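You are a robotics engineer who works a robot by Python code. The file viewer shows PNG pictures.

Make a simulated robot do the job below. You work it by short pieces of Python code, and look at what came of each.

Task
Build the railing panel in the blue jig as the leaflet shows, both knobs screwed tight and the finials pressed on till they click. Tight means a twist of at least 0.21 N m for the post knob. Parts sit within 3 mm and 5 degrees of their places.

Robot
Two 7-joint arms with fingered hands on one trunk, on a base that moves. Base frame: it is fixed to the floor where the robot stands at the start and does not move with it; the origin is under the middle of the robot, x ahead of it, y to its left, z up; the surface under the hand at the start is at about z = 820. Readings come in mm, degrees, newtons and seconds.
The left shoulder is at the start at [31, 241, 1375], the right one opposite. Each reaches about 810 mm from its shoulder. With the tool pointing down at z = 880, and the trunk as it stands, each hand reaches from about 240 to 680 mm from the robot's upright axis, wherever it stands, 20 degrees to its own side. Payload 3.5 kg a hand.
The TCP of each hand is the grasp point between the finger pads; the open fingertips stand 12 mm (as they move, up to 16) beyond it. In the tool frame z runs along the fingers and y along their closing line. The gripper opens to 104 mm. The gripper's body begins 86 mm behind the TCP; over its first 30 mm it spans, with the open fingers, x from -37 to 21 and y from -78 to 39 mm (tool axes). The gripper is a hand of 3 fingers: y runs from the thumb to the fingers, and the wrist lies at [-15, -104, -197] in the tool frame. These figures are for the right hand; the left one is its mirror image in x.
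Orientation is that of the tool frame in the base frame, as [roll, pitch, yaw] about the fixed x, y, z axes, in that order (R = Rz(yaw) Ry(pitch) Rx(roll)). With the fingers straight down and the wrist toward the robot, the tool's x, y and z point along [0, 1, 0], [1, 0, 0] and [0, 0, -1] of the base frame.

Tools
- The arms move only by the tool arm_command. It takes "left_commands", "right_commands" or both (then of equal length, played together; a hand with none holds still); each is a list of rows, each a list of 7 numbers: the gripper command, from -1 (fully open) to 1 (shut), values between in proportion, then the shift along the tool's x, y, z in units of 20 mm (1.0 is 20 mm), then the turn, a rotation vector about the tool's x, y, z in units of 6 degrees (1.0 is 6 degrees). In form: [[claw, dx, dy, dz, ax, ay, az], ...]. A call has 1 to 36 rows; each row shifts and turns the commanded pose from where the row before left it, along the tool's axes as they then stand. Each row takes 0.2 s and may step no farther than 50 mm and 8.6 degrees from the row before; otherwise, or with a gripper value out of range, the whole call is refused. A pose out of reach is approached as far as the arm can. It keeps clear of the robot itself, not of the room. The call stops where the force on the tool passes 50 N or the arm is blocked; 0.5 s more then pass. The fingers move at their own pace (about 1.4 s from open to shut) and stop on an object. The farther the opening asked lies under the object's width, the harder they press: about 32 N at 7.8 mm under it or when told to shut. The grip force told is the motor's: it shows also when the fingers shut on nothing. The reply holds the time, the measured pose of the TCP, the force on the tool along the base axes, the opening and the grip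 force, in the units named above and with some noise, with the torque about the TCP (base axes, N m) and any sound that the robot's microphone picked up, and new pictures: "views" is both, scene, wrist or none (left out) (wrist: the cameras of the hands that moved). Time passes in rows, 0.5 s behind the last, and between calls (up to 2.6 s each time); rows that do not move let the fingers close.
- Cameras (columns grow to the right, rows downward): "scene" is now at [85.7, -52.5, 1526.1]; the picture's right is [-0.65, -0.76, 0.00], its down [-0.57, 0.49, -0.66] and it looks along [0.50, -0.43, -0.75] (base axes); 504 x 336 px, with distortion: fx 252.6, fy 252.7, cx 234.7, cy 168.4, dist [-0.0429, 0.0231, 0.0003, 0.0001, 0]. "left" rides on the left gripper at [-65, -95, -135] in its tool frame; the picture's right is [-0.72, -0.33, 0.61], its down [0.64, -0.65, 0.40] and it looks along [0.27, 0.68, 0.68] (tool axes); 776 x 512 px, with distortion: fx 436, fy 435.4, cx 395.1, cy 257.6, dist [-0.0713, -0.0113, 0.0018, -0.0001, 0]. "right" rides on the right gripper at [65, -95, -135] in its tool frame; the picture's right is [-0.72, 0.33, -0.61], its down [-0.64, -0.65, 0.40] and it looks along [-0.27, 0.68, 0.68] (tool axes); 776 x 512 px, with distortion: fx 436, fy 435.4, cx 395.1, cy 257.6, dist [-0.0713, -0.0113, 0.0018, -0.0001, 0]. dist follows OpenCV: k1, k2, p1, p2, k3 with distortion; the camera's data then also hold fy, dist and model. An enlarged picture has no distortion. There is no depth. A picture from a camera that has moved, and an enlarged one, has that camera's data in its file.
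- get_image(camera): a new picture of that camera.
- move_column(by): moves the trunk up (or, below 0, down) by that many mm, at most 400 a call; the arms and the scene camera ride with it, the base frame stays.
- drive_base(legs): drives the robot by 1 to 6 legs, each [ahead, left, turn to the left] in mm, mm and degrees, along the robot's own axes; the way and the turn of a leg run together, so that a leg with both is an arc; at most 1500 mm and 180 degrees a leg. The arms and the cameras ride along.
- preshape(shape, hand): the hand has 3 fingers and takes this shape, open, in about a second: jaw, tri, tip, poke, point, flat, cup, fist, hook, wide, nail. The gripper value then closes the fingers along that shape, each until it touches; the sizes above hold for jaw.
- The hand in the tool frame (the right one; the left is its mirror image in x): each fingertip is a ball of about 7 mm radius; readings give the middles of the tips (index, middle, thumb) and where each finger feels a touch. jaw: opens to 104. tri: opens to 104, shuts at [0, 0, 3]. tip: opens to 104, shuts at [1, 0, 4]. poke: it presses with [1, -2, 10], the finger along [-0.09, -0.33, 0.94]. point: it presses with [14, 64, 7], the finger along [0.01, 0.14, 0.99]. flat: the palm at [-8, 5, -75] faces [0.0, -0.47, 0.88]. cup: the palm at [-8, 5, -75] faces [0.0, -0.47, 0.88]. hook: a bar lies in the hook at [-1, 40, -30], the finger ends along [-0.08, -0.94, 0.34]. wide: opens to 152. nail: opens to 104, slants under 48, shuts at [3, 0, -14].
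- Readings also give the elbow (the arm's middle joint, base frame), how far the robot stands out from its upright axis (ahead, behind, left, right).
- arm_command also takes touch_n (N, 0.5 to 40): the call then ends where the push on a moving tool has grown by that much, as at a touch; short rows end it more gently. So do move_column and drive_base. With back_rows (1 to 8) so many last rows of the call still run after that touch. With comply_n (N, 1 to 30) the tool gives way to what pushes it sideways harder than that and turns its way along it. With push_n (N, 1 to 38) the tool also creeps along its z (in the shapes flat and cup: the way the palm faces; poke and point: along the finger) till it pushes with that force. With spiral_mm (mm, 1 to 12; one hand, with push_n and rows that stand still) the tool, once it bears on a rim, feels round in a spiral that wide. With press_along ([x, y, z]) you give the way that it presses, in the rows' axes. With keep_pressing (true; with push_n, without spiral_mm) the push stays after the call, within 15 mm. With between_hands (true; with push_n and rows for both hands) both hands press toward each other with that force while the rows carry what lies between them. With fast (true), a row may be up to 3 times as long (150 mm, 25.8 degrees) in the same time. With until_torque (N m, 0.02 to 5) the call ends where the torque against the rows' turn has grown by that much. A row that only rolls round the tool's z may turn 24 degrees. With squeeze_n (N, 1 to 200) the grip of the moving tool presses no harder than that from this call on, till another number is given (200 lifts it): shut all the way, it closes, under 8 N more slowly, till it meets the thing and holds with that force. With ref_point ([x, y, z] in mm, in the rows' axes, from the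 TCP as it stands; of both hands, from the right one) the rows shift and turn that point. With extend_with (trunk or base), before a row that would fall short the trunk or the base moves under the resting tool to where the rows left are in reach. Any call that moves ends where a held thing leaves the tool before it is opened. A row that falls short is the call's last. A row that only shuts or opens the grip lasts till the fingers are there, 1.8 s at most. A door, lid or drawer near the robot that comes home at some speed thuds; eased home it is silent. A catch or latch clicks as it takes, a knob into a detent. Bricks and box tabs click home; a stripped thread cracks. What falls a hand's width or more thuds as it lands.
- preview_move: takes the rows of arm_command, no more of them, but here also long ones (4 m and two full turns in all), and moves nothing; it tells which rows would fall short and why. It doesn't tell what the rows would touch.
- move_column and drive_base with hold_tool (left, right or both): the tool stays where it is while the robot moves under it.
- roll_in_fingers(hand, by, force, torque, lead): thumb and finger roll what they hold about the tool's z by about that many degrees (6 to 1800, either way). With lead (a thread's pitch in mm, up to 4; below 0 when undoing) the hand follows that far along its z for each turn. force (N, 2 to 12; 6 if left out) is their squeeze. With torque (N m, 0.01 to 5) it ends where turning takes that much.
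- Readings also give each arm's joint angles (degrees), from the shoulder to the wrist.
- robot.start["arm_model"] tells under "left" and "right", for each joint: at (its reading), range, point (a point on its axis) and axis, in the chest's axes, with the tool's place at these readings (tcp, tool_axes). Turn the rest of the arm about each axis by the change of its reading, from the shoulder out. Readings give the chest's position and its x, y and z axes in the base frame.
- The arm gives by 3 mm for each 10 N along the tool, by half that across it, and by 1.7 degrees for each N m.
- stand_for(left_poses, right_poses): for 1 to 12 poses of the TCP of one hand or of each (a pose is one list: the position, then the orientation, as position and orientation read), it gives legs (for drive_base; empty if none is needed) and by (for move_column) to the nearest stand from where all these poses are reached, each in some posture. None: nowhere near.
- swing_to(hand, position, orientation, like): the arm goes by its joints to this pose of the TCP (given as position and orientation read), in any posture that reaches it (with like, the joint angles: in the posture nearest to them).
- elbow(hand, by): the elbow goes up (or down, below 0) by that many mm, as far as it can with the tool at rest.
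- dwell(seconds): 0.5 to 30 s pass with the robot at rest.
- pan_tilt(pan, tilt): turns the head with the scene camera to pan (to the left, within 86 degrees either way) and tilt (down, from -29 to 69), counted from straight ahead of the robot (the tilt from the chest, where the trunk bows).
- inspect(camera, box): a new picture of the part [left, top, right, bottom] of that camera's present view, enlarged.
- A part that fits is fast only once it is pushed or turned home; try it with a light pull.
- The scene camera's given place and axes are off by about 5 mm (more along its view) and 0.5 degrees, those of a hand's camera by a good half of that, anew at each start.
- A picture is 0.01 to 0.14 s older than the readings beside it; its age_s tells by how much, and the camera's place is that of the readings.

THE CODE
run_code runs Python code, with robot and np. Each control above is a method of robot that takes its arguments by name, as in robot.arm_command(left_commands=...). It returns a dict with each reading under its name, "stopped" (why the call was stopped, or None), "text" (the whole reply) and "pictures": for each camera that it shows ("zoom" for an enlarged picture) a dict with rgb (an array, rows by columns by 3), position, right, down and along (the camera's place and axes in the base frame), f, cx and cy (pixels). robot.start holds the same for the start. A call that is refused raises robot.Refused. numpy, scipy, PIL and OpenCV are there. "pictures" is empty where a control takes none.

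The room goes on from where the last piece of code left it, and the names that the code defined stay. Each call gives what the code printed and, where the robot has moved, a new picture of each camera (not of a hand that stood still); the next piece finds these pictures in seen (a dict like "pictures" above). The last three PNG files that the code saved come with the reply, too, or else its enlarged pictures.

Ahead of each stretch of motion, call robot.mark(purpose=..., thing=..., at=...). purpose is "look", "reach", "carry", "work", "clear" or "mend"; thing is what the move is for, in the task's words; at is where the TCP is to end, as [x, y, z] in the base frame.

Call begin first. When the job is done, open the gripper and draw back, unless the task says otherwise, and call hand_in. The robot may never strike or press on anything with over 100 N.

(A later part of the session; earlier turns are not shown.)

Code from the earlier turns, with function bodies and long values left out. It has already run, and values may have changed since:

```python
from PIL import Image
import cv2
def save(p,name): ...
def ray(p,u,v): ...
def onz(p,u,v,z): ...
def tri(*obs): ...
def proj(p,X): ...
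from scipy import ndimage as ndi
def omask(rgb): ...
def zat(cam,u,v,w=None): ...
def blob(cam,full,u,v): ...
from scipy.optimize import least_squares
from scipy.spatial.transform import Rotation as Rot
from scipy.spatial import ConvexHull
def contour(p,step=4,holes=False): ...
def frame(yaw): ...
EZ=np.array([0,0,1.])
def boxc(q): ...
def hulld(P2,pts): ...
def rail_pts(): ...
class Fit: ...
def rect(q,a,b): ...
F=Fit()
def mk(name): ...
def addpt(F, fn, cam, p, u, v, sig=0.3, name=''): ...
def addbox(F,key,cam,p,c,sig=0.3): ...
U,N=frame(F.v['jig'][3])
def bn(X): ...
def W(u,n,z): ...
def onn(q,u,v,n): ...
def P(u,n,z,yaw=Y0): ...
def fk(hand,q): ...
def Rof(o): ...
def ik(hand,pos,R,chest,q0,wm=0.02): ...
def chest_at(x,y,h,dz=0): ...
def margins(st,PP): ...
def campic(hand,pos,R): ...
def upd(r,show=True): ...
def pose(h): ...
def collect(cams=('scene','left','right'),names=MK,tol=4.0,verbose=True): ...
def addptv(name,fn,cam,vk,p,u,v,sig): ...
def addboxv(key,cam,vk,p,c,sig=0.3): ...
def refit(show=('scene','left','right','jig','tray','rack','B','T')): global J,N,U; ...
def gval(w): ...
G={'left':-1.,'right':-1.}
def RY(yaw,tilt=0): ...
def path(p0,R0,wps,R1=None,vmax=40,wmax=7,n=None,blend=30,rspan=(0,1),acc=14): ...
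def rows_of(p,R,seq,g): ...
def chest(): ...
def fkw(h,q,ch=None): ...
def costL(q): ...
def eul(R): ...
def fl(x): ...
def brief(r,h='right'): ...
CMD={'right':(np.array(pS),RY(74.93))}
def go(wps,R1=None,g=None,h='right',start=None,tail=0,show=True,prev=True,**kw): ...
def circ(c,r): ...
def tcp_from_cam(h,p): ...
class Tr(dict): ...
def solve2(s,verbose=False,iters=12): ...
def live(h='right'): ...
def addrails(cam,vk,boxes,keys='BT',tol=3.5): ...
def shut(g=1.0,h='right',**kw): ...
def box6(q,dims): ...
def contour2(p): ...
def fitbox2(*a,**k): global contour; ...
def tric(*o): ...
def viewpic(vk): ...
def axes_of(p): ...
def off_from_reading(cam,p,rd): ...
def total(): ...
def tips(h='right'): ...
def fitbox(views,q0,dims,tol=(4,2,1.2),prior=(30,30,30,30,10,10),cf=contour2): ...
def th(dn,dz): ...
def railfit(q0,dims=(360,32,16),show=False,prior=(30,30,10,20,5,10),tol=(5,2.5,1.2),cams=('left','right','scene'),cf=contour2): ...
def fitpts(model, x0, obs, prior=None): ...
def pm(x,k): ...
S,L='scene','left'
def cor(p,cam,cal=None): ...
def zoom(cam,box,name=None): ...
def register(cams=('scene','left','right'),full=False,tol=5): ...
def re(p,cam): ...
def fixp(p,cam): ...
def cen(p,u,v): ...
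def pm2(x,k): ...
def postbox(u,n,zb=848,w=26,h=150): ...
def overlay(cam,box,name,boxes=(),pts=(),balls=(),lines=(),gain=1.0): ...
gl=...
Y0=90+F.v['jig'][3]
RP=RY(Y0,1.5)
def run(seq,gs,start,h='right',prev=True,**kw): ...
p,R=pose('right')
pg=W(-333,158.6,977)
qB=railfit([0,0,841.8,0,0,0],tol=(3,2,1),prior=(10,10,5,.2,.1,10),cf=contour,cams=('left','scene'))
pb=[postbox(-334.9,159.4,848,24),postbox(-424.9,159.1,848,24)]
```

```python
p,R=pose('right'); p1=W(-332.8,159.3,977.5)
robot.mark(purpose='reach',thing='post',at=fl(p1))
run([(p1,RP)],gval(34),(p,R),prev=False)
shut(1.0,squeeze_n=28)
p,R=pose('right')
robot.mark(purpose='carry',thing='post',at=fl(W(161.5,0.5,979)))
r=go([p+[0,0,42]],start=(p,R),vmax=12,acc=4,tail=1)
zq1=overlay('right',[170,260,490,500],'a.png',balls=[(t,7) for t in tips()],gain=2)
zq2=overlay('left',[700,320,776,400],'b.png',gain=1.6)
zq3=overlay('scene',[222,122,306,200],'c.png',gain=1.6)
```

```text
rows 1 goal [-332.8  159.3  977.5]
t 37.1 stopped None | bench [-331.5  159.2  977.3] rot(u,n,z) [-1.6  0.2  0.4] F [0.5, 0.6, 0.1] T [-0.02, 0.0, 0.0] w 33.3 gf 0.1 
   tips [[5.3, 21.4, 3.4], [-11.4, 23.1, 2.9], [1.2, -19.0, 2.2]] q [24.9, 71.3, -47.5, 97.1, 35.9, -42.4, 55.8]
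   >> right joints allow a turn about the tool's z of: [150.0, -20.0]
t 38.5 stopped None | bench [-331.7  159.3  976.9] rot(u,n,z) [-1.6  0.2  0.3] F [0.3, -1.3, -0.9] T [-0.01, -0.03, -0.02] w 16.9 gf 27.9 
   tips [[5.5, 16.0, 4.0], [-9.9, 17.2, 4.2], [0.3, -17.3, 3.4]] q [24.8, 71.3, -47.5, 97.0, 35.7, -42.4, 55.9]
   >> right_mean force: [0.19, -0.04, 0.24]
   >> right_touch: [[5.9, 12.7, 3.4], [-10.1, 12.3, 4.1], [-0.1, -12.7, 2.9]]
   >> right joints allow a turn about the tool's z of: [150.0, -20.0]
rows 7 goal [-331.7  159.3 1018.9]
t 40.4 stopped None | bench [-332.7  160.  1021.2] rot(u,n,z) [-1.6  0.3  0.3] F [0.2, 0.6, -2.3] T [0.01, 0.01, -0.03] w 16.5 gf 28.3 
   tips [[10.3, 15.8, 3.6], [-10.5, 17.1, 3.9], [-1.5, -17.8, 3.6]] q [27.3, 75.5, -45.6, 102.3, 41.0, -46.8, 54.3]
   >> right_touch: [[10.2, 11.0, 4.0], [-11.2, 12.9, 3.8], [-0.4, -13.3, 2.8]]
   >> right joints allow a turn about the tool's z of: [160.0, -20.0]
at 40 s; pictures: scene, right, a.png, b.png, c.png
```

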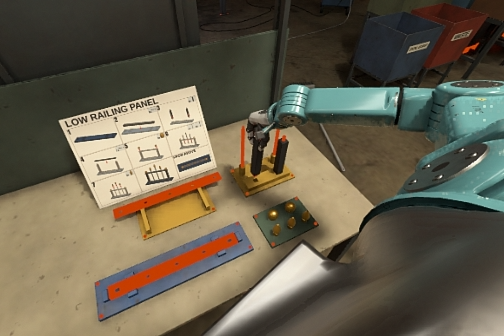

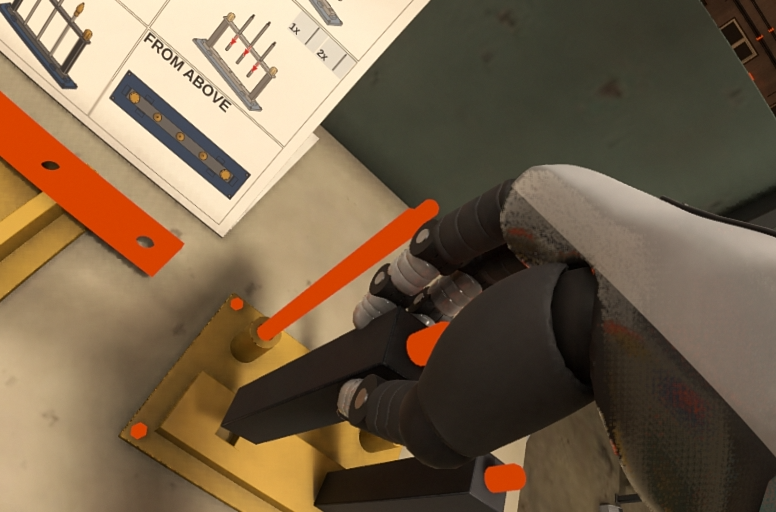

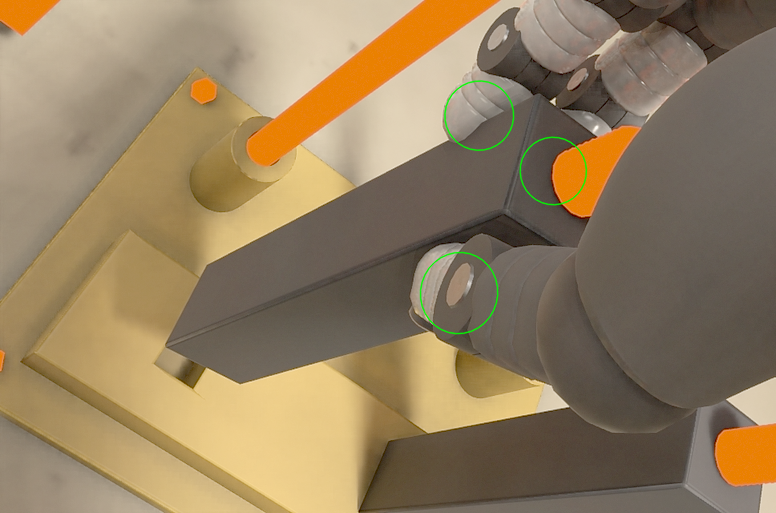

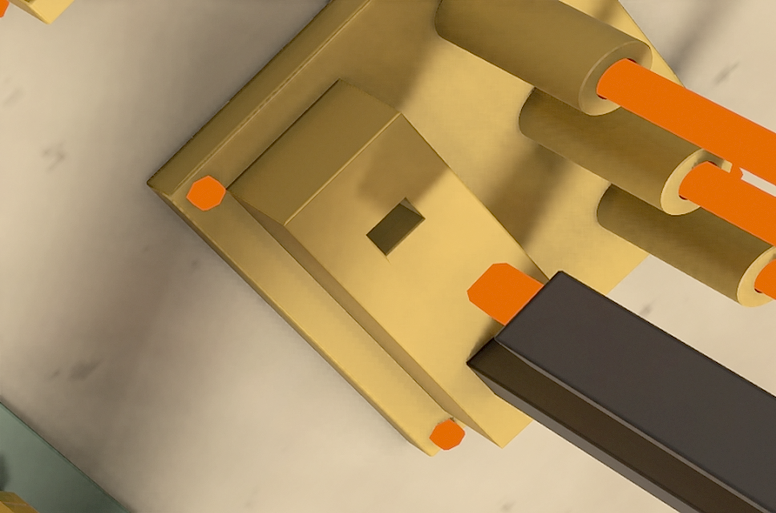

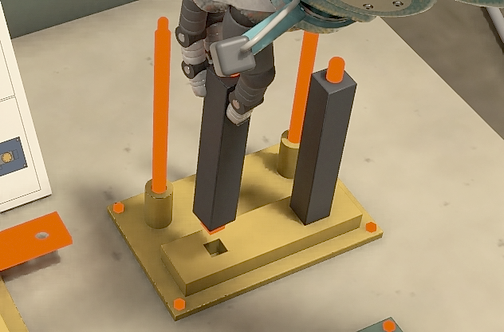

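```python
def postpt(x,k):
    # x: bench centre of shoulder (bottom), roll(u), pitch(n), yaw ; k=(a,b,h)
    Rm=Rot.from_euler('z',F.v['jig'][3],degrees=True).as_matrix()@Rot.from_euler('yxz',x[3:6],degrees=True).as_matrix()
    return W(*x[:3])+Rm@np.array([k[1],k[0],k[2]],float)
Rr='right'
obs=[(Rr,zq1,(12,12,150),538,95),(Rr,zq1,(12,-12,150),508,214),(Rr,zq1,(12,12,0),207,265),(Rr,zq1,(12,-12,0),167,346),(Rr,zq1,(-12,-12,0),241,383),
(L,zq2,(12,12,0),561,271),(L,zq2,(12,-12,0),496,337),(S,zq3,(12,12,0),195,213),(S,zq3,(12,-12,0),209,229),(S,zq3,(-12,-12,0),235,220)]
xp=fitpts(postpt,[-335,159,892,0,0,0],obs)
p,R=pose('right'); print('axis at grip in tool',R.T@(postpt(xp,(0,0,126))-p),'bottom',R.T@(postpt(xp,(0,0,0))-p))
def tenon(x,w=14,l=14): return np.array([postpt(x,(a*w/2,b*w/2,-c*l)) for a in(-1,1) for b in(-1,1) for c in(0,1)])
def body(x): return np.array([postpt(x,(a*12,b*12,c*150)) for a in(-1,1) for b in(-1,1) for c in(0,1)])
overlay('left',[715,340,776,390],'b.png',[body(xp),tenon(xp)],gain=1.3);
```

```text
[-331.06, 159.91, 889.56, -0.16, 1.91, 5.99] res [0.3, 0.5, -0.3, -0.6, 1.0, 0.3, 0.4, -0.3, 0.3, -0.2, -0.2, 0.4, -0.0, 0.6, -1.9, -0.8, 0.7, 2.2, -0.0, 0.1]
axis at grip in tool [-2.6 -0.2  5.7] bottom [  0.9  -3.8 131.6]
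at 40 s; pictures: b.png
```

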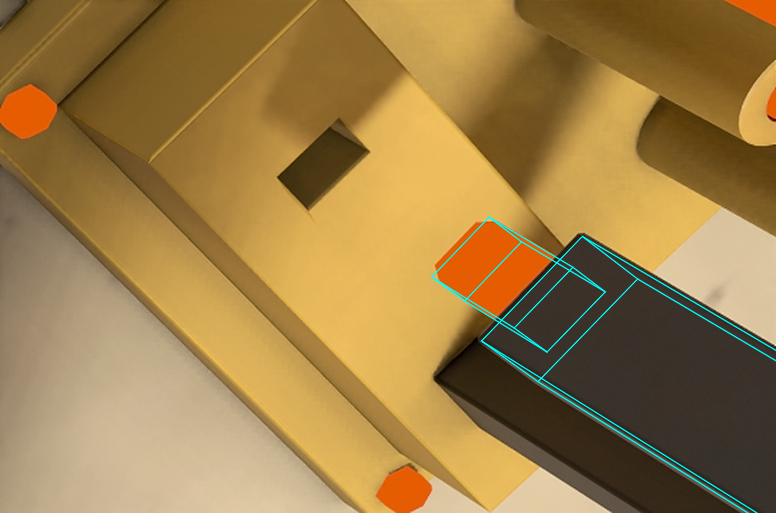

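```python
def RB_(x): return Rot.from_euler('z',F.v['jig'][3],degrees=True).as_matrix()@Rot.from_euler('yxz',x[3:6],degrees=True).as_matrix()
def hand_for(x,xt,hp=None):
    # hand pose that takes the held part from pose x to pose xt
    p,R=hp or pose('right'); D_=RB_(xt)@RB_(x).T
    return W(*xt[:3])+D_@(p-W(*x[:3])),D_@R
def predict(x,hp0):
    p0,R0=hp0; p,R=pose('right'); D_=R@R0.T
    c=bn(p+D_@(W(*x[:3])-p0)); Rz=Rot.from_euler('z',F.v['jig'][3],degrees=True).as_matrix()
    return np.r_[c,Rot.from_matrix(Rz.T@D_@RB_(x)).as_euler('yxz',degrees=True)]
hp0=pose('right'); p,R=hp0
pt,Rt=hand_for(xp,[159.5,0.5,873,0,0,-0.1])
robot.mark(purpose='carry',thing='post',at=fl(pt-[0,0,23]))
r=go([W(-290,120,1026),pt+[0,0,22],pt],Rt,start=(p,R),vmax=36,acc=7,blend=[30,20],tail=2,squeeze_n=14)
xp2=predict(xp,hp0); print(xp2)
register()
def sq(u,n,z,w): return [W(u+a*w/2,n+b*w/2,z) for a,b in [(1,1),(1,-1),(-1,-1),(-1,1),(1,1)]]
zq1=overlay('right',[170,260,490,500],'a.png',[body(xp2)],balls=[(t,7) for t in tips()],gain=2)
zq2=overlay('left',[470,245,600,330],'b.png',[body(xp2),tenon(xp2,14,15)],lines=[sq(159.5,.5,849.8,15)],gain=1.6)
zq3=overlay('scene',[75,245,159,301],'c.png',[body(xp2)],gain=1.6)
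```

```text
rows 23 goal [ 162.3    0.8 1004.6]
t 45.2 stopped None | bench [ 163.5   -0.9 1002.4] rot(u,n,z) [-1.7 -1.7 -5.6] F [-0.3, 0.1, -2.1] T [0.02, -0.01, -0.03] w 17.6 gf 14.6 
   tips [[6.7, 15.4, 4.0], [-12.0, 15.4, 4.8], [0.2, -19.1, 3.5]] q [50.1, -5.7, -78.8, 82.4, 7.6, -103.9, 93.7]
   >> right_mean force: [-0.22, -0.21, -3.1]
   >> right_touch: [[6.8, 12.0, 3.4], [-10.6, 11.0, 4.1], [0.3, -13.6, 2.7]]
   >> right joints allow a turn about the tool's z of: [40.0, -160.0]
[160.7  -0.8 870.8  -0.2  -0.    0.1]
scene ['jigNL'] off [-0.01, -0.02, 0.01, 0.0, -0.0, 0.0] maxres mm 0.0
left ['jigFL', 'jigNL', 'jigNR', 'stNL', 'stNR', 'rackNL', 'rackNR', 'trayFR'] off [-0.07, 0.57, -0.53, -0.05, 0.06, 0.06] maxres mm 0.21
right ['jigFL', 'jigNL', 'stNR', 'rackNL'] off [0.62, -0.03, 0.18, 0.01, 0.0, 0.02] maxres mm 0.12
at 45 s; pictures: scene, right, a.png, b.png, c.png
```

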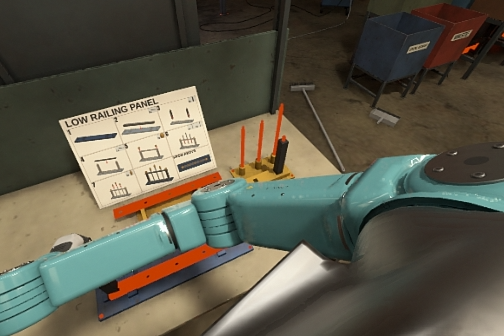

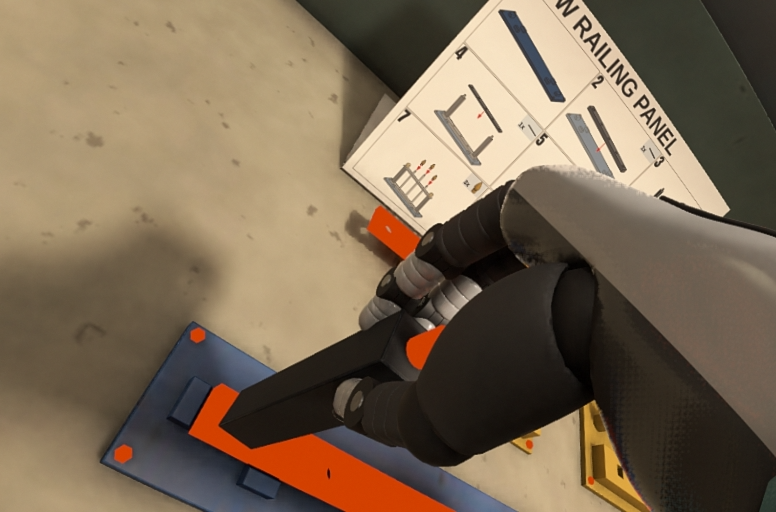

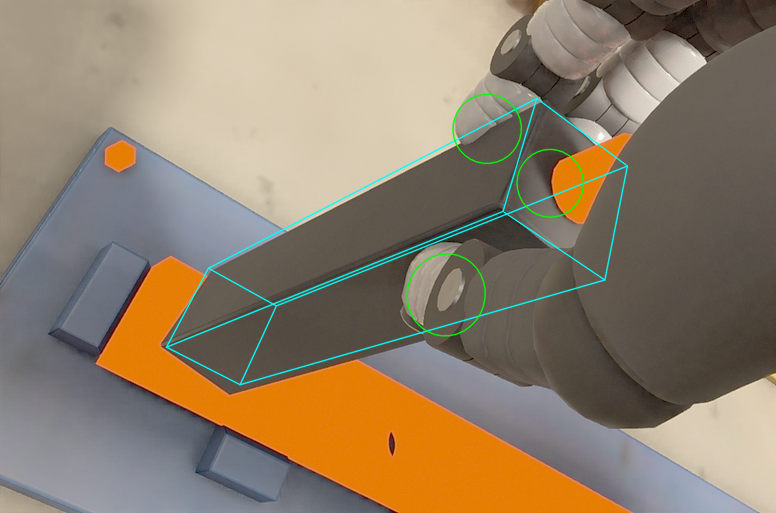

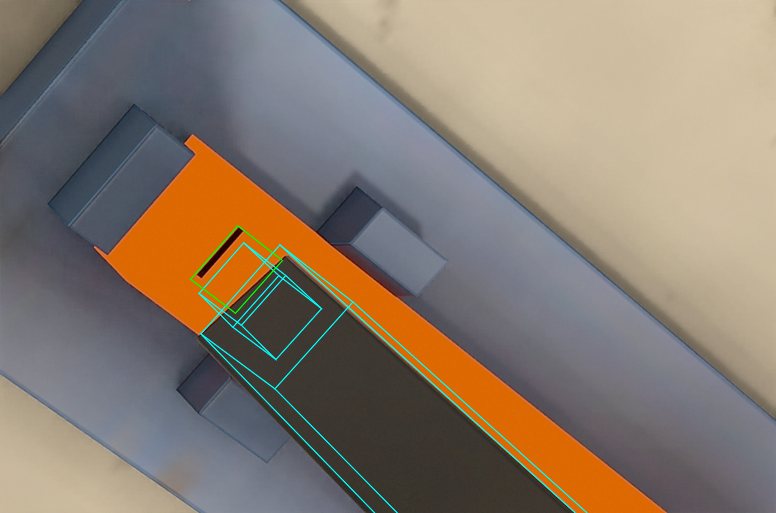

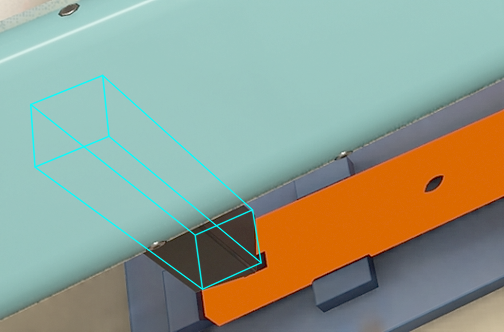

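```python
def edgefit(model,x0,views,prior,inside,rng_mm=(3,1.5,1.0),draw=None):
    x=np.array(x0,float); V=[(cor(p,c),cv2.GaussianBlur(p['rgb'].astype(np.float32),(0,0),1.0)) for c,p in views]
    for rm in rng_mm:
        data=[]
        for q,im in V:
            X=model(x); P2=proj(q,X); h=ConvexHull(P2); vs=h.vertices; d=(X.mean(0)-q['position'])@q['along']; sc=q['f']/d; out=[]
            for a,b in zip(vs,np.roll(vs,-1)):
                A,B=P2[a],P2[b]; Ln=np.linalg.norm(B-A)
                if Ln<2: continue
                t=(B-A)/Ln; nrm=np.array([t[1],-t[0]])
                if nrm@(A-P2[vs].mean(0))<0: nrm=-nrm
                m=max(1,min(int(Ln/9),60))
                for f in (np.arange(m)+.5)/m:
                    c=A+(B-A)*f; s=np.arange(-rm*sc-4,rm*sc+4.01,0.5); pts=c+s[:,None]*nrm
                    if pts.min()<1 or pts[:,0].max()>im.shape[1]-2 or pts[:,1].max()>im.shape[0]-2: continue
                    prof=np.stack([ndi.map_coordinates(im[...,k],[pts[:,1],pts[:,0]],order=1) for k in range(3)],1)
                    g=np.linalg.norm(prof[4:]-prof[:-4],axis=1); g[:5]=0; g[-5:]=0; i=int(np.argmax(g))+2
                    if g.max()>14 and inside(prof[max(i-6,0)],prof[min(i+6,len(prof)-1)]): out.append(pts[i])
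            if out: data.append((q,np.array(out),sc))
        def res(x): return [hulld(proj(q,model(x)),pts)/sc for q,pts,sc in data]
        def f(x):
            e=np.concatenate(res(x)); return np.r_[e/np.sqrt(1+(e/(rm/4))**2)**0.9/0.5,(x-x0)/np.array(prior)]
        s=least_squares(f,x); x=s.x
    sd=np.sqrt(np.diag(np.linalg.pinv(s.jac.T@s.jac)))
    print('fit',np.round(x,2).tolist(),'sd',np.round(sd,2).tolist(),[(len(e),round(float(np.median(np.abs(e))),2)) for e in res(x)])
    return x
dark=lambda i,o: i.max()<85 and o.max()>i.max()+25
def views_of(X,cams=('left','right'),w={'left':130,'right':200,'scene':84}):
    out=[]
    for cam in cams:
        full=fixp(robot.get_image(camera=cam)['pictures'][cam],cam); H,W_=full['rgb'].shape[:2]
        for e in X:
            u,v=proj(cor(full,cam),e)[0]
            if 0<u<W_ and 0<v<H: out.append((cam,zat(cam,u,v,w[cam])))
    return out
obs=[(Rr,zq1,(12,12,150),539,100),(Rr,zq1,(12,-12,150),503,214),(Rr,zq1,(12,12,0),210,272),(Rr,zq1,(12,-12,0),162,346),(Rr,zq1,(-12,-12,0),231,394),(L,zq2,(12,12,0),286,256),(L,zq2,(12,-12,0),198,338)]
xp=fitpts(postpt,xp2,obs)
def postfit(x0,prior=(3,3,3,2,2,5),rng_mm=(3,1.5,1.0)):
    vw=views_of([postpt(x0,(0,0,20)),postpt(x0,(0,0,110))]); x=edgefit(body,x0,vw,prior,dark,rng_mm)
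    p,R=pose('right'); print('axis at grip in tool',R.T@(postpt(x,(0,0,126))-p),'tip',bn(postpt(x,(0,0,-15)))); return x
xp=postfit(xp)
zq1=overlay('right',[170,260,490,500],'a.png',[body(xp)],balls=[(t,7) for t in tips()],gain=2)
zq2=overlay('left',[470,245,680,400],'b.png',[body(xp),tenon(xp,14,15)],lines=[sq(159.5,.5,849.8,15)],gain=1.6)
```

```text
[161.17, -3.13, 873.0, -0.44, -0.13, -5.33] res [0.7, 0.5, -0.7, -0.5, 0.3, -0.3, -0.0, 0.3, 0.4, -0.4, -0.6, -0.0, -0.3, 0.2]
fit [161.8, -3.13, 873.12, 0.08, 0.07, -9.32] sd [0.14, 0.08, 0.23, 0.06, 0.09, 0.2] [(92, 0.03), (113, 0.06), (95, 0.26), (78, 0.06)]
axis at grip in tool [-2.  -2.   3.3] tip [161.8  -3.1 858.1]
at 45 s; pictures: a.png, b.png
```

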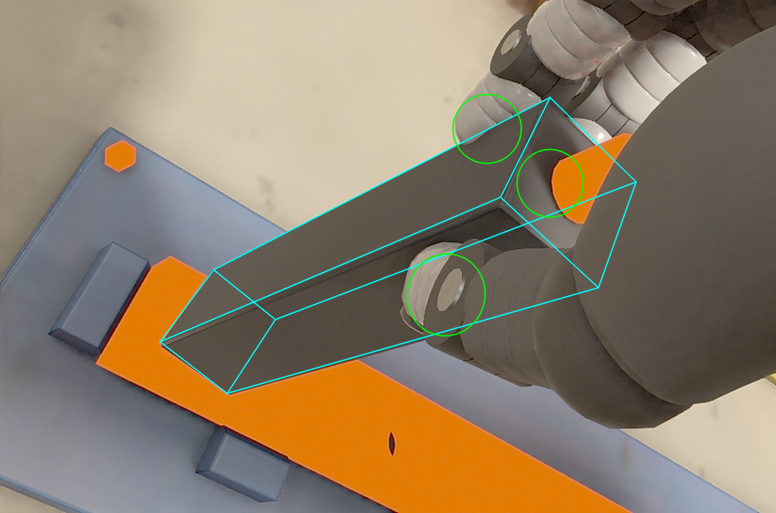

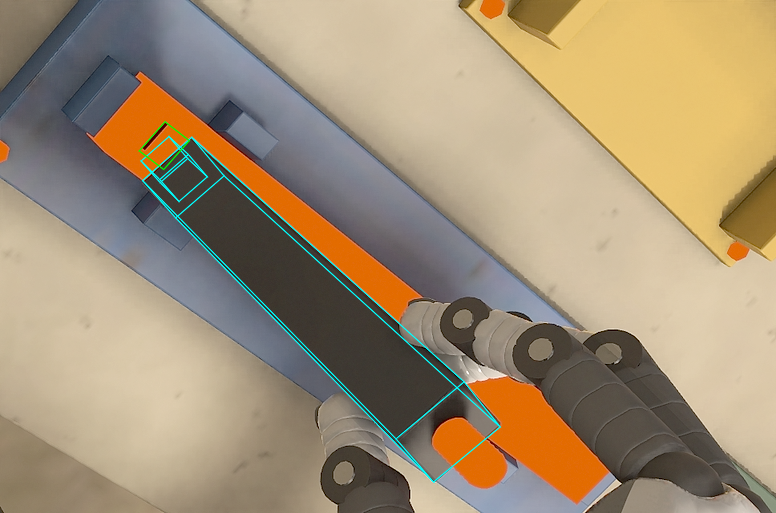

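```python
def bodyr(x,r=1.0):
    pts=[]
    for a in(-1,1):
        for b in(-1,1):
            for t in (0,30,60,90):
                for c in (0,150): pts.append((a*(12-r+r*np.cos(np.radians(t))),b*(12-r+r*np.sin(np.radians(t))),c))
    pts=np.array(pts); return W(*x[:3])+pts[:,[1,0,2]]@RB_(x).T
def postfit(x0,prior=(3,3,3,2,2,5),rng_mm=(3,1.5,1.0),r=1.0):
    vw=views_of([postpt(x0,(0,0,20)),postpt(x0,(0,0,110))]); x=edgefit(lambda x:bodyr(x,r),x0,vw,prior,dark,rng_mm)
    p,R=pose('right'); print('axis at grip in tool',R.T@(postpt(x,(0,0,126))-p),'tip',bn(postpt(x,(0,0,-15)))); return x
for r_ in (0.6,1.5,1.0): xp=postfit([161.2,-3.1,872,0,0,-6],r=r_)
u,v=proj(cor(fixp(robot.get_image(camera='left')['pictures']['left'],'left'),'left'),postpt(xp,(0,0,150)))[0]
zq2=overlay('left',[u-50,v-33,u+50,v+33],'b.png',[body(xp)],gain=1.8)
zq1=overlay('right',[340,290,460,400],'a.png',[body(xp)],gain=2)
zq3=overlay('right',[200,370,310,460],'c.png',[body(xp)],gain=2)
```

```text
fit [162.03, -3.1, 873.5, 0.08, 0.06, -9.5] sd [0.16, 0.08, 0.38, 0.06, 0.11, 0.21] [(90, 0.02), (111, 0.01), (96, 0.39), (78, 0.04)]
axis at grip in tool [-1.7 -2.   2.9] tip [162.   -3.1 858.5]
fit [162.42, -3.02, 874.11, 0.07, 0.07, -9.86] sd [0.15, 0.08, 0.22, 0.06, 0.1, 0.23] [(93, 0.03), (119, 0.01), (64, 0.08), (53, 0.03)]
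axis at grip in tool [-1.4 -1.9  2.3] tip [162.4  -3.  859.1]
fit [162.2, -3.07, 873.92, 0.08, 0.06, -9.65] sd [0.14, 0.08, 0.21, 0.06, 0.1, 0.22] [(93, 0.03), (118, 0.01), (84, 0.27), (63, 0.03)]
axis at grip in tool [-1.6 -1.9  2.5] tip [162.2  -3.1 858.9]
at 45 s; pictures: b.png, a.png, c.png
```

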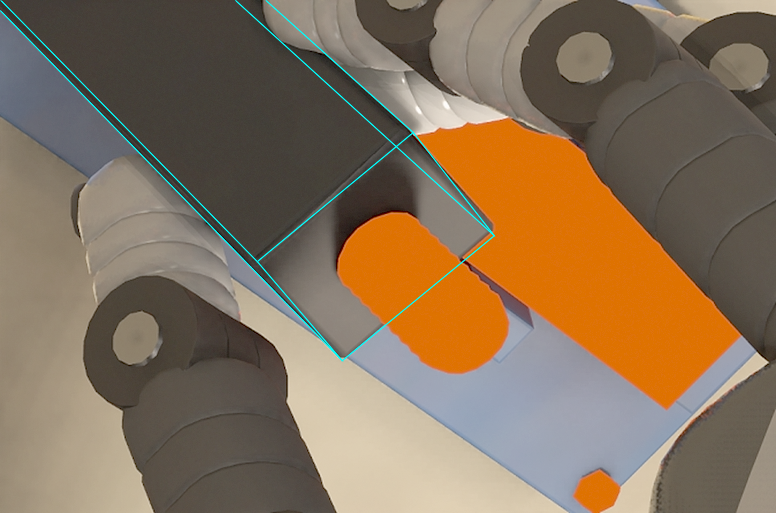

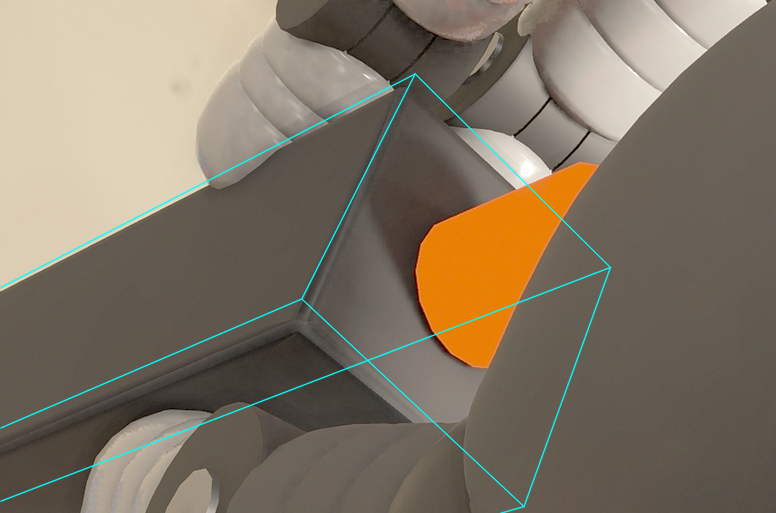

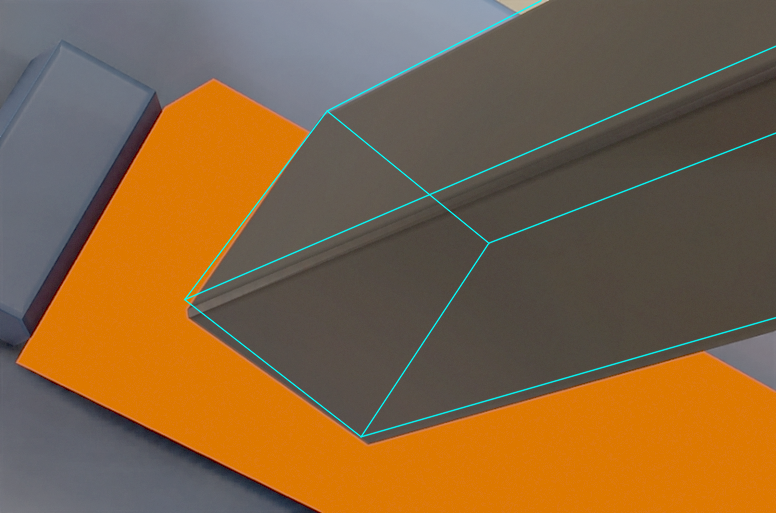

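```python
xp=np.array([161.4,-3.1,872.6,0,0,-7.6]); hp0=pose('right')
p1,R1=hand_for(xp,[159.5,0.5,869,0,0,-0.1])
robot.mark(purpose='work',thing='post',at=fl(p1-[0,0,19.5]))
r=go([p1],R1,start=hp0,vmax=4,acc=3,wmax=3,tail=1)
xp2=predict(xp,hp0); print(xp2)
p2,R2=hand_for(xp2,[159.5,0.5,866.5,0,0,-0.1])
r=go([p2,p2-[0,0,20]],R2,vmax=4,acc=3,blend=1,rspan=(0,.15),touch_n=7)
xp2=predict(xp,hp0); print(xp2)
zq1=overlay('right',[170,260,490,500],'a.png',[body(xp2)],gain=2)
zq2=overlay('left',[470,245,600,330],'b.png',[body([159.5,.5,849.8,0,0,0])],gain=1.6)
```

```text
rows 5 goal [161.9   2.4 998.8]
t 46.5 stopped None | bench [160.4   1.8 999.4] rot(u,n,z) [-1.9 -1.6  1.5] F [-0.8, -0.4, -3.3] T [-0.01, 0.0, -0.03] w 17.6 gf 14.3 
   tips [[6.7, 15.4, 4.0], [-12.0, 15.4, 4.8], [0.2, -19.1, 3.5]] q [55.7, -1.7, -85.8, 86.0, 15.0, -98.4, 94.7]
   >> right_touch: [[7.3, 12.6, 3.7], [-10.7, 10.5, 3.8], [-0.4, -13.1, 2.6]]
   >> right joints allow a turn about the tool's z of: [50.0, -160.0]
[158.    0.1 869.6  -0.1   0.   -0.5]
rows 8 goal [161.9   2.4 976.3]
t 48.4 stopped None | bench [163.5   3.5 980.4] rot(u,n,z) [-1.9 -1.4  2.1] F [-0.9, -0.2, 3.9] T [0.0, 0.0, -0.02] w 19.3 gf 13.8 
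   tips [[5.6, 16.0, 3.9], [-10.8, 14.9, 2.8], [1.1, -19.0, 3.5]] q [54.1, -2.2, -86.7, 82.7, 13.5, -94.9, 94.7]
   >> right_touch: [[5.9, 11.7, 4.5], [-9.7, 11.3, 3.9], [0.1, -13.6, 3.3]]
   >> right joints allow a turn about the tool's z of: [40.0, -150.0]
[161.6   1.8 850.6  -0.1   0.2   0.1]
at 48 s; pictures: scene, right, a.png, b.png
```

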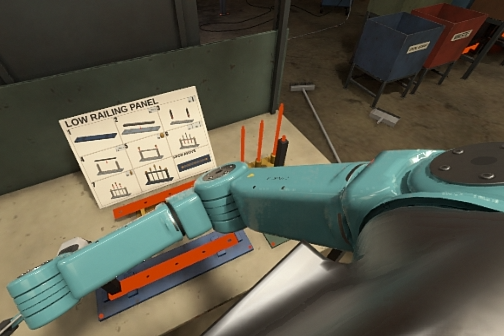

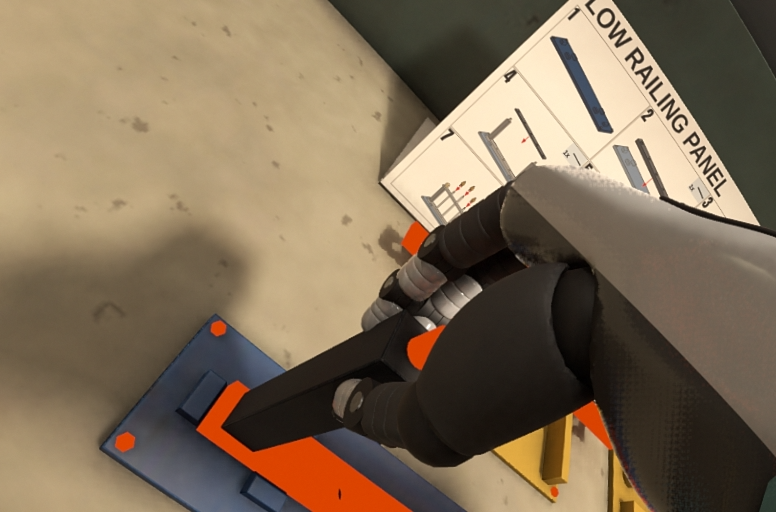

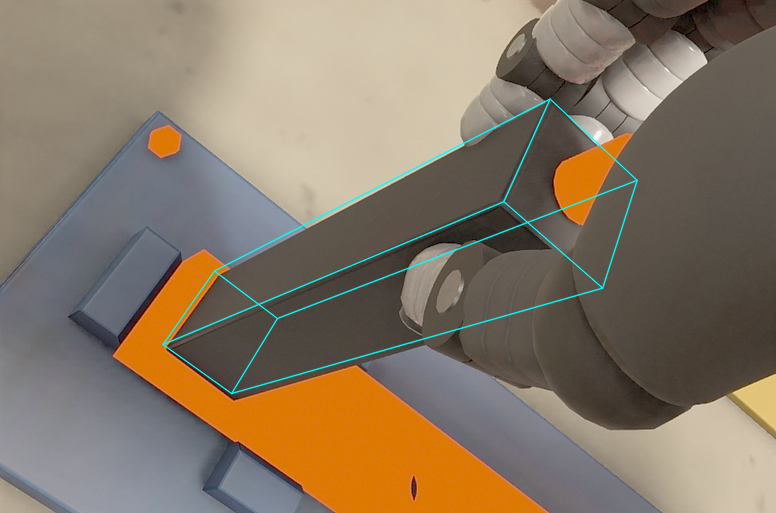

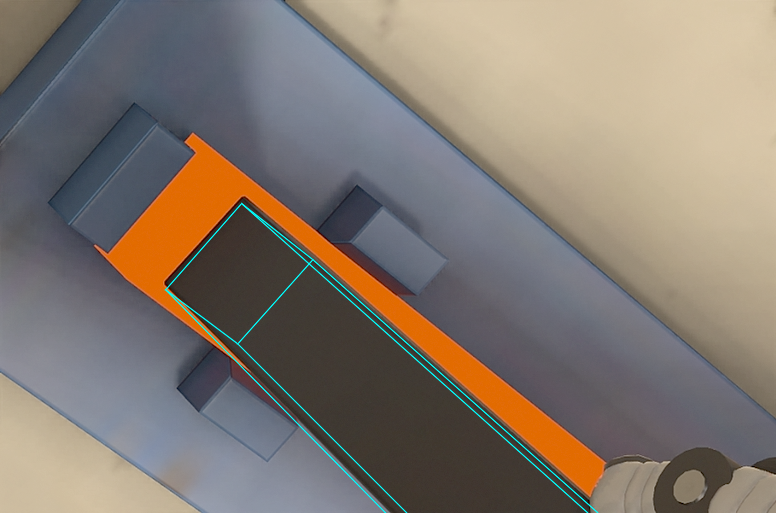

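```python
register(cams=('left','right'))
xp=postfit([159.5,0.8,850,0,0,0],rng_mm=(2,1.2,1))
zq1=overlay('right',[190,370,300,460],'a.png',[body(xp),box6(qB,(360,32,16))],gain=2)
zq2=overlay('left',[480,262,560,315],'b.png',[body(xp),box6(qB,(360,32,16))],gain=1.6)
zq3=overlay('scene',[90,262,150,302],'c.png',gain=1.6)
```

```text
left ['jigFL', 'jigNL', 'stNL', 'stNR', 'rackNL', 'rackNR', 'trayFL', 'trayFR', 'trayNR'] off [-0.13, 0.74, -0.45, -0.04, 0.06, 0.06] maxres mm 0.39
right ['jigFL', 'jigNL', 'stNR'] off [-0.13, 0.63, 0.38, -0.01, -0.04, 0.0] maxres mm 0.06
fit [159.97, 0.78, 850.33, 0.02, -0.39, 1.43] sd [0.14, 0.08, 0.22, 0.05, 0.1, 0.24] [(102, 0.03), (114, 0.05), (89, 0.22), (78, 0.04)]
axis at grip in tool [-2.5 -2.9  4. ] tip [159.9   0.8 835.3]
at 48 s; pictures: a.png, b.png, c.png
```

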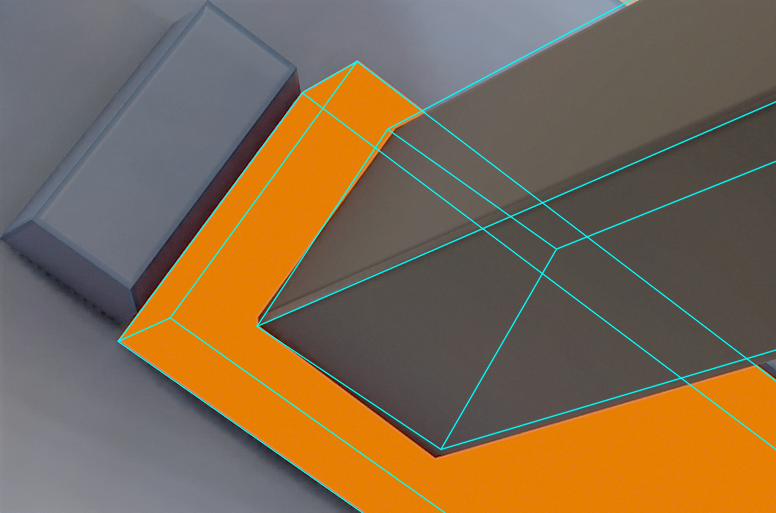

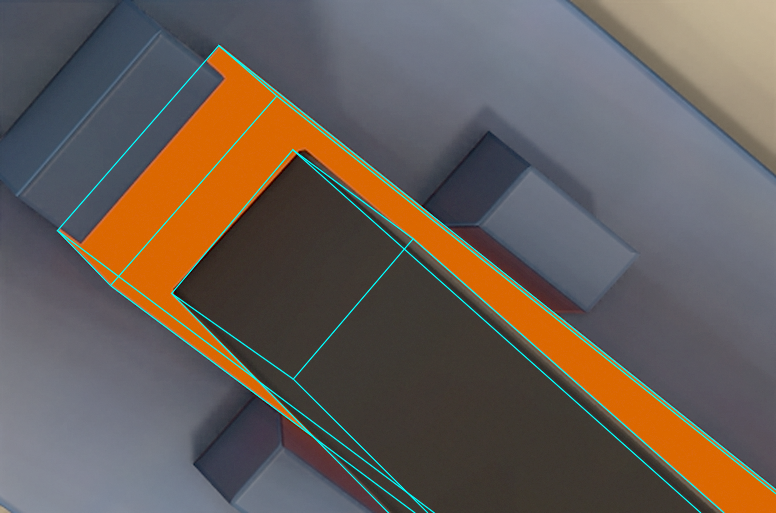

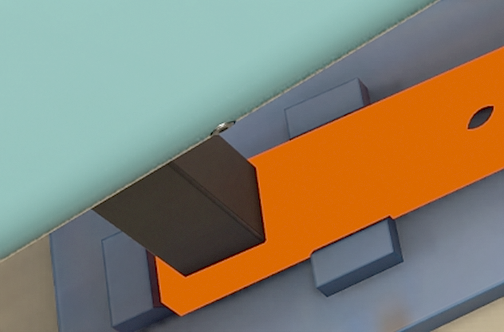

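```python
PW=12.5
def bodyr(x,r=1.2):
    pts=np.array([(a*(PW-r+r*np.cos(np.radians(t))),b*(PW-r+r*np.sin(np.radians(t))),c) for a in(-1,1) for b in(-1,1) for t in (0,30,60,90) for c in (0,150)])
    return W(*x[:3])+pts[:,[1,0,2]]@RB_(x).T
def body(x): return np.array([postpt(x,(a*PW,b*PW,c*150)) for a in(-1,1) for b in(-1,1) for c in(0,1)])
xp=postfit([159.5,0.8,850,0,0,0],rng_mm=(2,1.2,1),r=1.2)
C=CMD['right']; p,R=C
robot.mark(purpose='work',thing='post',at=fl(pose('right')[0]))
r=run([(p-U*.5-N*.5-[0,0,2],R)]*2,1.0,C,prev=False)
p,R=CMD['right']
robot.mark(purpose='clear',thing='post',at=fl(p+[0,0,65]))
r=run([(p+[0,0,4],R),(p+[0,0,6],R)],gval(38),(p,R),prev=False)
p,R=CMD['right']; pg=W(-422.9,158.8,977)
robot.mark(purpose='reach',thing='post',at=fl(pg))
r=go([p+[0,0,72],W(-390,115,1056),pg+[0,0,70],pg],RP,g=gval(38),start=(p,R),vmax=44,acc=10,blend=[22,40,25],tail=1)
register(cams=('right',))
xq=np.array([-424.9,159.2,848,0,0,0])
zq1=overlay('right',[210,260,490,460],'a.png',[body(xq)],balls=[(t,7) for t in tips()],gain=2)
```

```text
fit [159.4, 0.76, 850.58, 0.02, -0.46, -1.34] sd [0.12, 0.07, 0.26, 0.05, 0.09, 0.21] [(104, 0.02), (110, 0.04), (95, 0.1), (77, 0.12)]
axis at grip in tool [-2.9 -2.9  3.8] tip [159.3   0.7 835.6]
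rows 2 goal [161.4   1.9 974.3]
t 49.1 stopped None | bench [162.4   3.3 979.5] rot(u,n,z) [-1.9 -1.4  2. ] F [0.1, -0.3, 8.1] T [0.0, 0.06, -0.04] w 20.0 gf 14.2 
   tips [[5.6, 16.0, 3.9], [-10.2, 16.1, 3.1], [0.2, -18.9, 3.6]] q [54.0, -2.1, -86.7, 82.7, 13.3, -94.9, 94.8]
   >> right_touch: [[6.2, 10.5, 2.9], [-10.8, 10.7, 2.6], [-0.2, -14.2, 3.0]]
   >> right joints allow a turn about the tool's z of: [40.0, -90.0]
rows 2 goal [161.4   1.9 980.3]
t 49.9 stopped None | bench [162.    2.8 979.4] rot(u,n,z) [-1.8 -1.6  2. ] F [-0.7, -0.5, -1.1] T [0.01, -0.03, 0.05] w 26.9 gf 0.1 
   tips [[6.0, 19.9, 4.2], [-9.7, 20.2, 4.3], [0.5, -22.7, 2.8]] q [54.0, -2.1, -86.6, 83.0, 13.4, -95.2, 94.7]
   >> right joints allow a turn about the tool's z of: [40.0, -150.0]
rows 23 goal [-422.9  158.8  977. ]
t 54.9 stopped None | bench [-420.8  162.2  977.4] rot(u,n,z) [-1.3 -0.1  0.3] F [-0.2, 0.1, -0.1] T [-0.04, 0.03, -0.01] w 37.0 gf 0.0 
   tips [[6.4, 25.6, 3.9], [-11.2, 26.5, 4.1], [-0.1, -26.2, 2.5]] q [42.7, 80.2, -73.0, 86.5, 51.0, -25.4, 47.0]
   >> right joints allow a turn about the tool's z of: [140.0, 0.0]
right ['rackFL', 'rackNL'] off [0.0, 1.01, 0.55, -0.02, 0.01, -0.05] maxres mm 0.13
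at 55 s; pictures: scene, right, a.png
```

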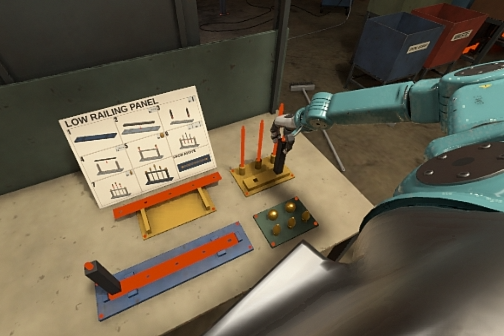

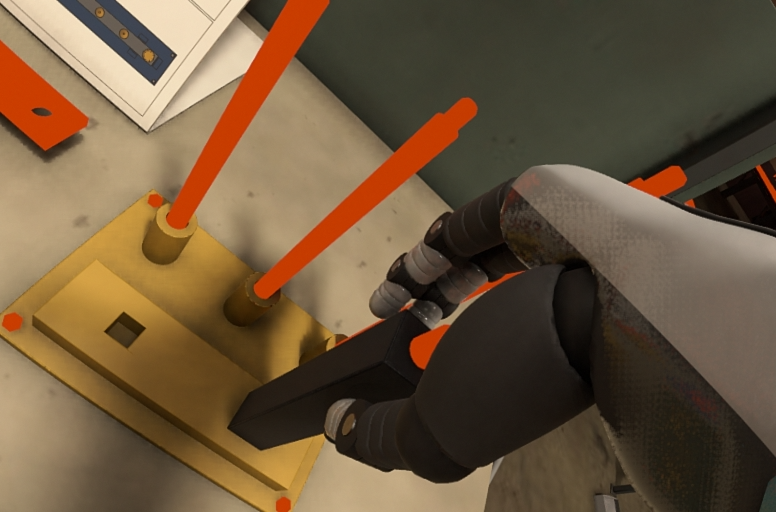

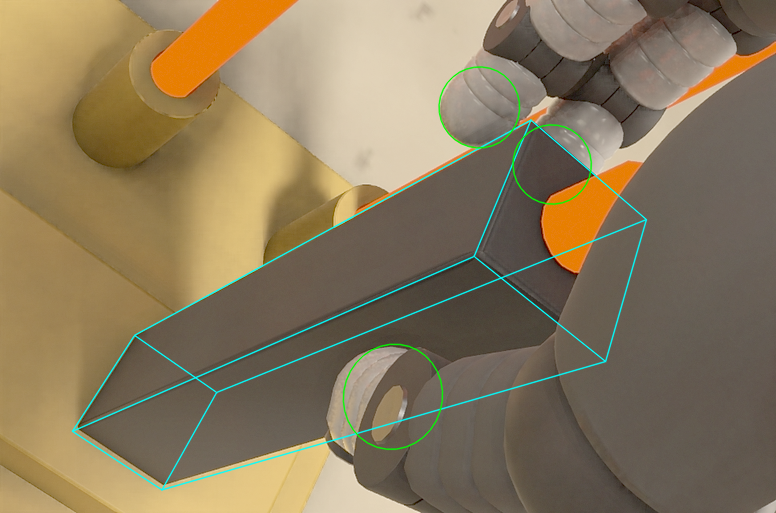

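```python
def est(a=0.7,h='right'):
    p,R=pose(h); c,Rc=CMD[h]
    return c+a*(p-c), Rc@Rot.from_rotvec(a*Rot.from_matrix(Rc.T@R).as_rotvec()).as_matrix()
p1=W(-422.9,160,977.5)
robot.mark(purpose='reach',thing='post',at=fl(p1))
run([(p1,RP)],gval(33),est(0.8),prev=False)
shut(1.0,squeeze_n=13)
hp0=pose('right'); xq=np.array([-424.9,159.6,848,0,0,0])
pt,Rt=hand_for(xq,[-160.5,0.1,874,0,0,-0.1])
robot.mark(purpose='carry',thing='post',at=fl(pt-[0,0,24]))
p,R=est(0.7)
r=go([p+[0,0,52],W(-380,125,1032),pt+[0,0,26],pt],Rt,start=(p,R),vmax=30,acc=6,blend=[22,25,20],tail=2,rspan=(0.2,0.9))
xp2=predict(xq,hp0); print(xp2)
register(cams=('left','right'))
xp=postfit(xp2,rng_mm=(4,2,1.2,1),r=1.2)
zq1=overlay('right',[170,260,490,500],'a.png',[body(xp)],balls=[(t,7) for t in tips()],gain=2)
zq2=overlay('left',[590,340,720,440],'b.png',[body(xp),tenon(xp,14,15)],lines=[sq(-160.5,.1,849.8,15)],gain=1.6)
```

```text
rows 1 goal [-422.9  160.   977.5]
t 55.6 stopped None | bench [-424.7  160.8  976.6] rot(u,n,z) [-1.5  0.2  0. ] F [-1.0, 0.3, 0.5] T [0.01, 0.02, 0.04] w 32.8 gf 0.0 
   tips [[6.3, 22.5, 3.0], [-11.1, 23.7, 3.0], [-0.4, -20.4, 1.8]] q [42.3, 80.6, -73.0, 86.6, 50.9, -24.8, 47.6]
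   >> right joints allow a turn about the tool's z of: [140.0, 0.0]
t 56.9 stopped None | bench [-424.6  161.   976.5] rot(u,n,z) [-1.5  0.2  0. ] F [0.3, 0.7, -0.1] T [0.0, 0.0, 0.01] w 23.0 gf 12.7 
   tips [[6.3, 17.3, 2.4], [-10.6, 18.4, 4.5], [0.4, -18.2, 3.2]] q [42.4, 80.5, -73.0, 86.6, 51.0, -24.9, 47.3]
   >> right_mean force: [-0.11, -0.1, 0.29]
   >> right_touch: [[6.0, 12.6, 3.2], [-10.6, 13.1, 4.6], [0.5, -12.7, 3.1]]
   >> right joints allow a turn about the tool's z of: [140.0, 0.0]
rows 20 goal [-160.2    1.5 1002.5]
t 61.0 stopped None | bench [-159.3    2.1 1001.8] rot(u,n,z) [-1.5  0.1  0. ] F [0.2, 0.0, -3.7] T [0.0, 0.0, 0.0] w 21.6 gf 13.6 
   tips [[5.5, 17.2, 2.9], [-10.6, 18.4, 4.5], [-2.1, -17.9, 2.7]] q [42.8, 62.8, -80.9, 135.9, 10.8, -83.1, 94.4]
   >> right_mean force: [-0.11, -0.1, -2.48]
   >> right_touch: [[4.9, 12.3, 3.2], [-10.6, 12.4, 4.2], [-0.9, -13.2, 4.2]]
   >> right joints allow a turn about the tool's z of: [70.0, -60.0]
[-159.8    0.6  873.3   -0.    -0.1   -0. ]
left ['jigFL', 'jigNL', 'jigFR', 'jigNR', 'stNL', 'stNR', 'rackNL', 'rackNR', 'trayFL', 'trayNL', 'trayFR', 'trayNR'] off [-0.12, 0.73, -0.39, -0.03, 0.07, 0.07] maxres mm 0.2
right ['stNL', 'stNR', 'rackNR', 'trayFL'] off [0.59, 0.36, -0.37, 0.01, -0.01, -0.1] maxres mm 0.11
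fit [-159.73, 1.22, 872.12, -0.28, 0.93, -0.2] sd [0.18, 0.15, 0.16, 0.08, 0.12, 0.3] [(72, 0.2), (89, 0.14), (79, 0.11), (75, 0.07)]
axis at grip in tool [-2.5 -1.6  3.7] tip [-159.5    1.3  857.1]
at 61 s; pictures: scene, right, a.png, b.png
```

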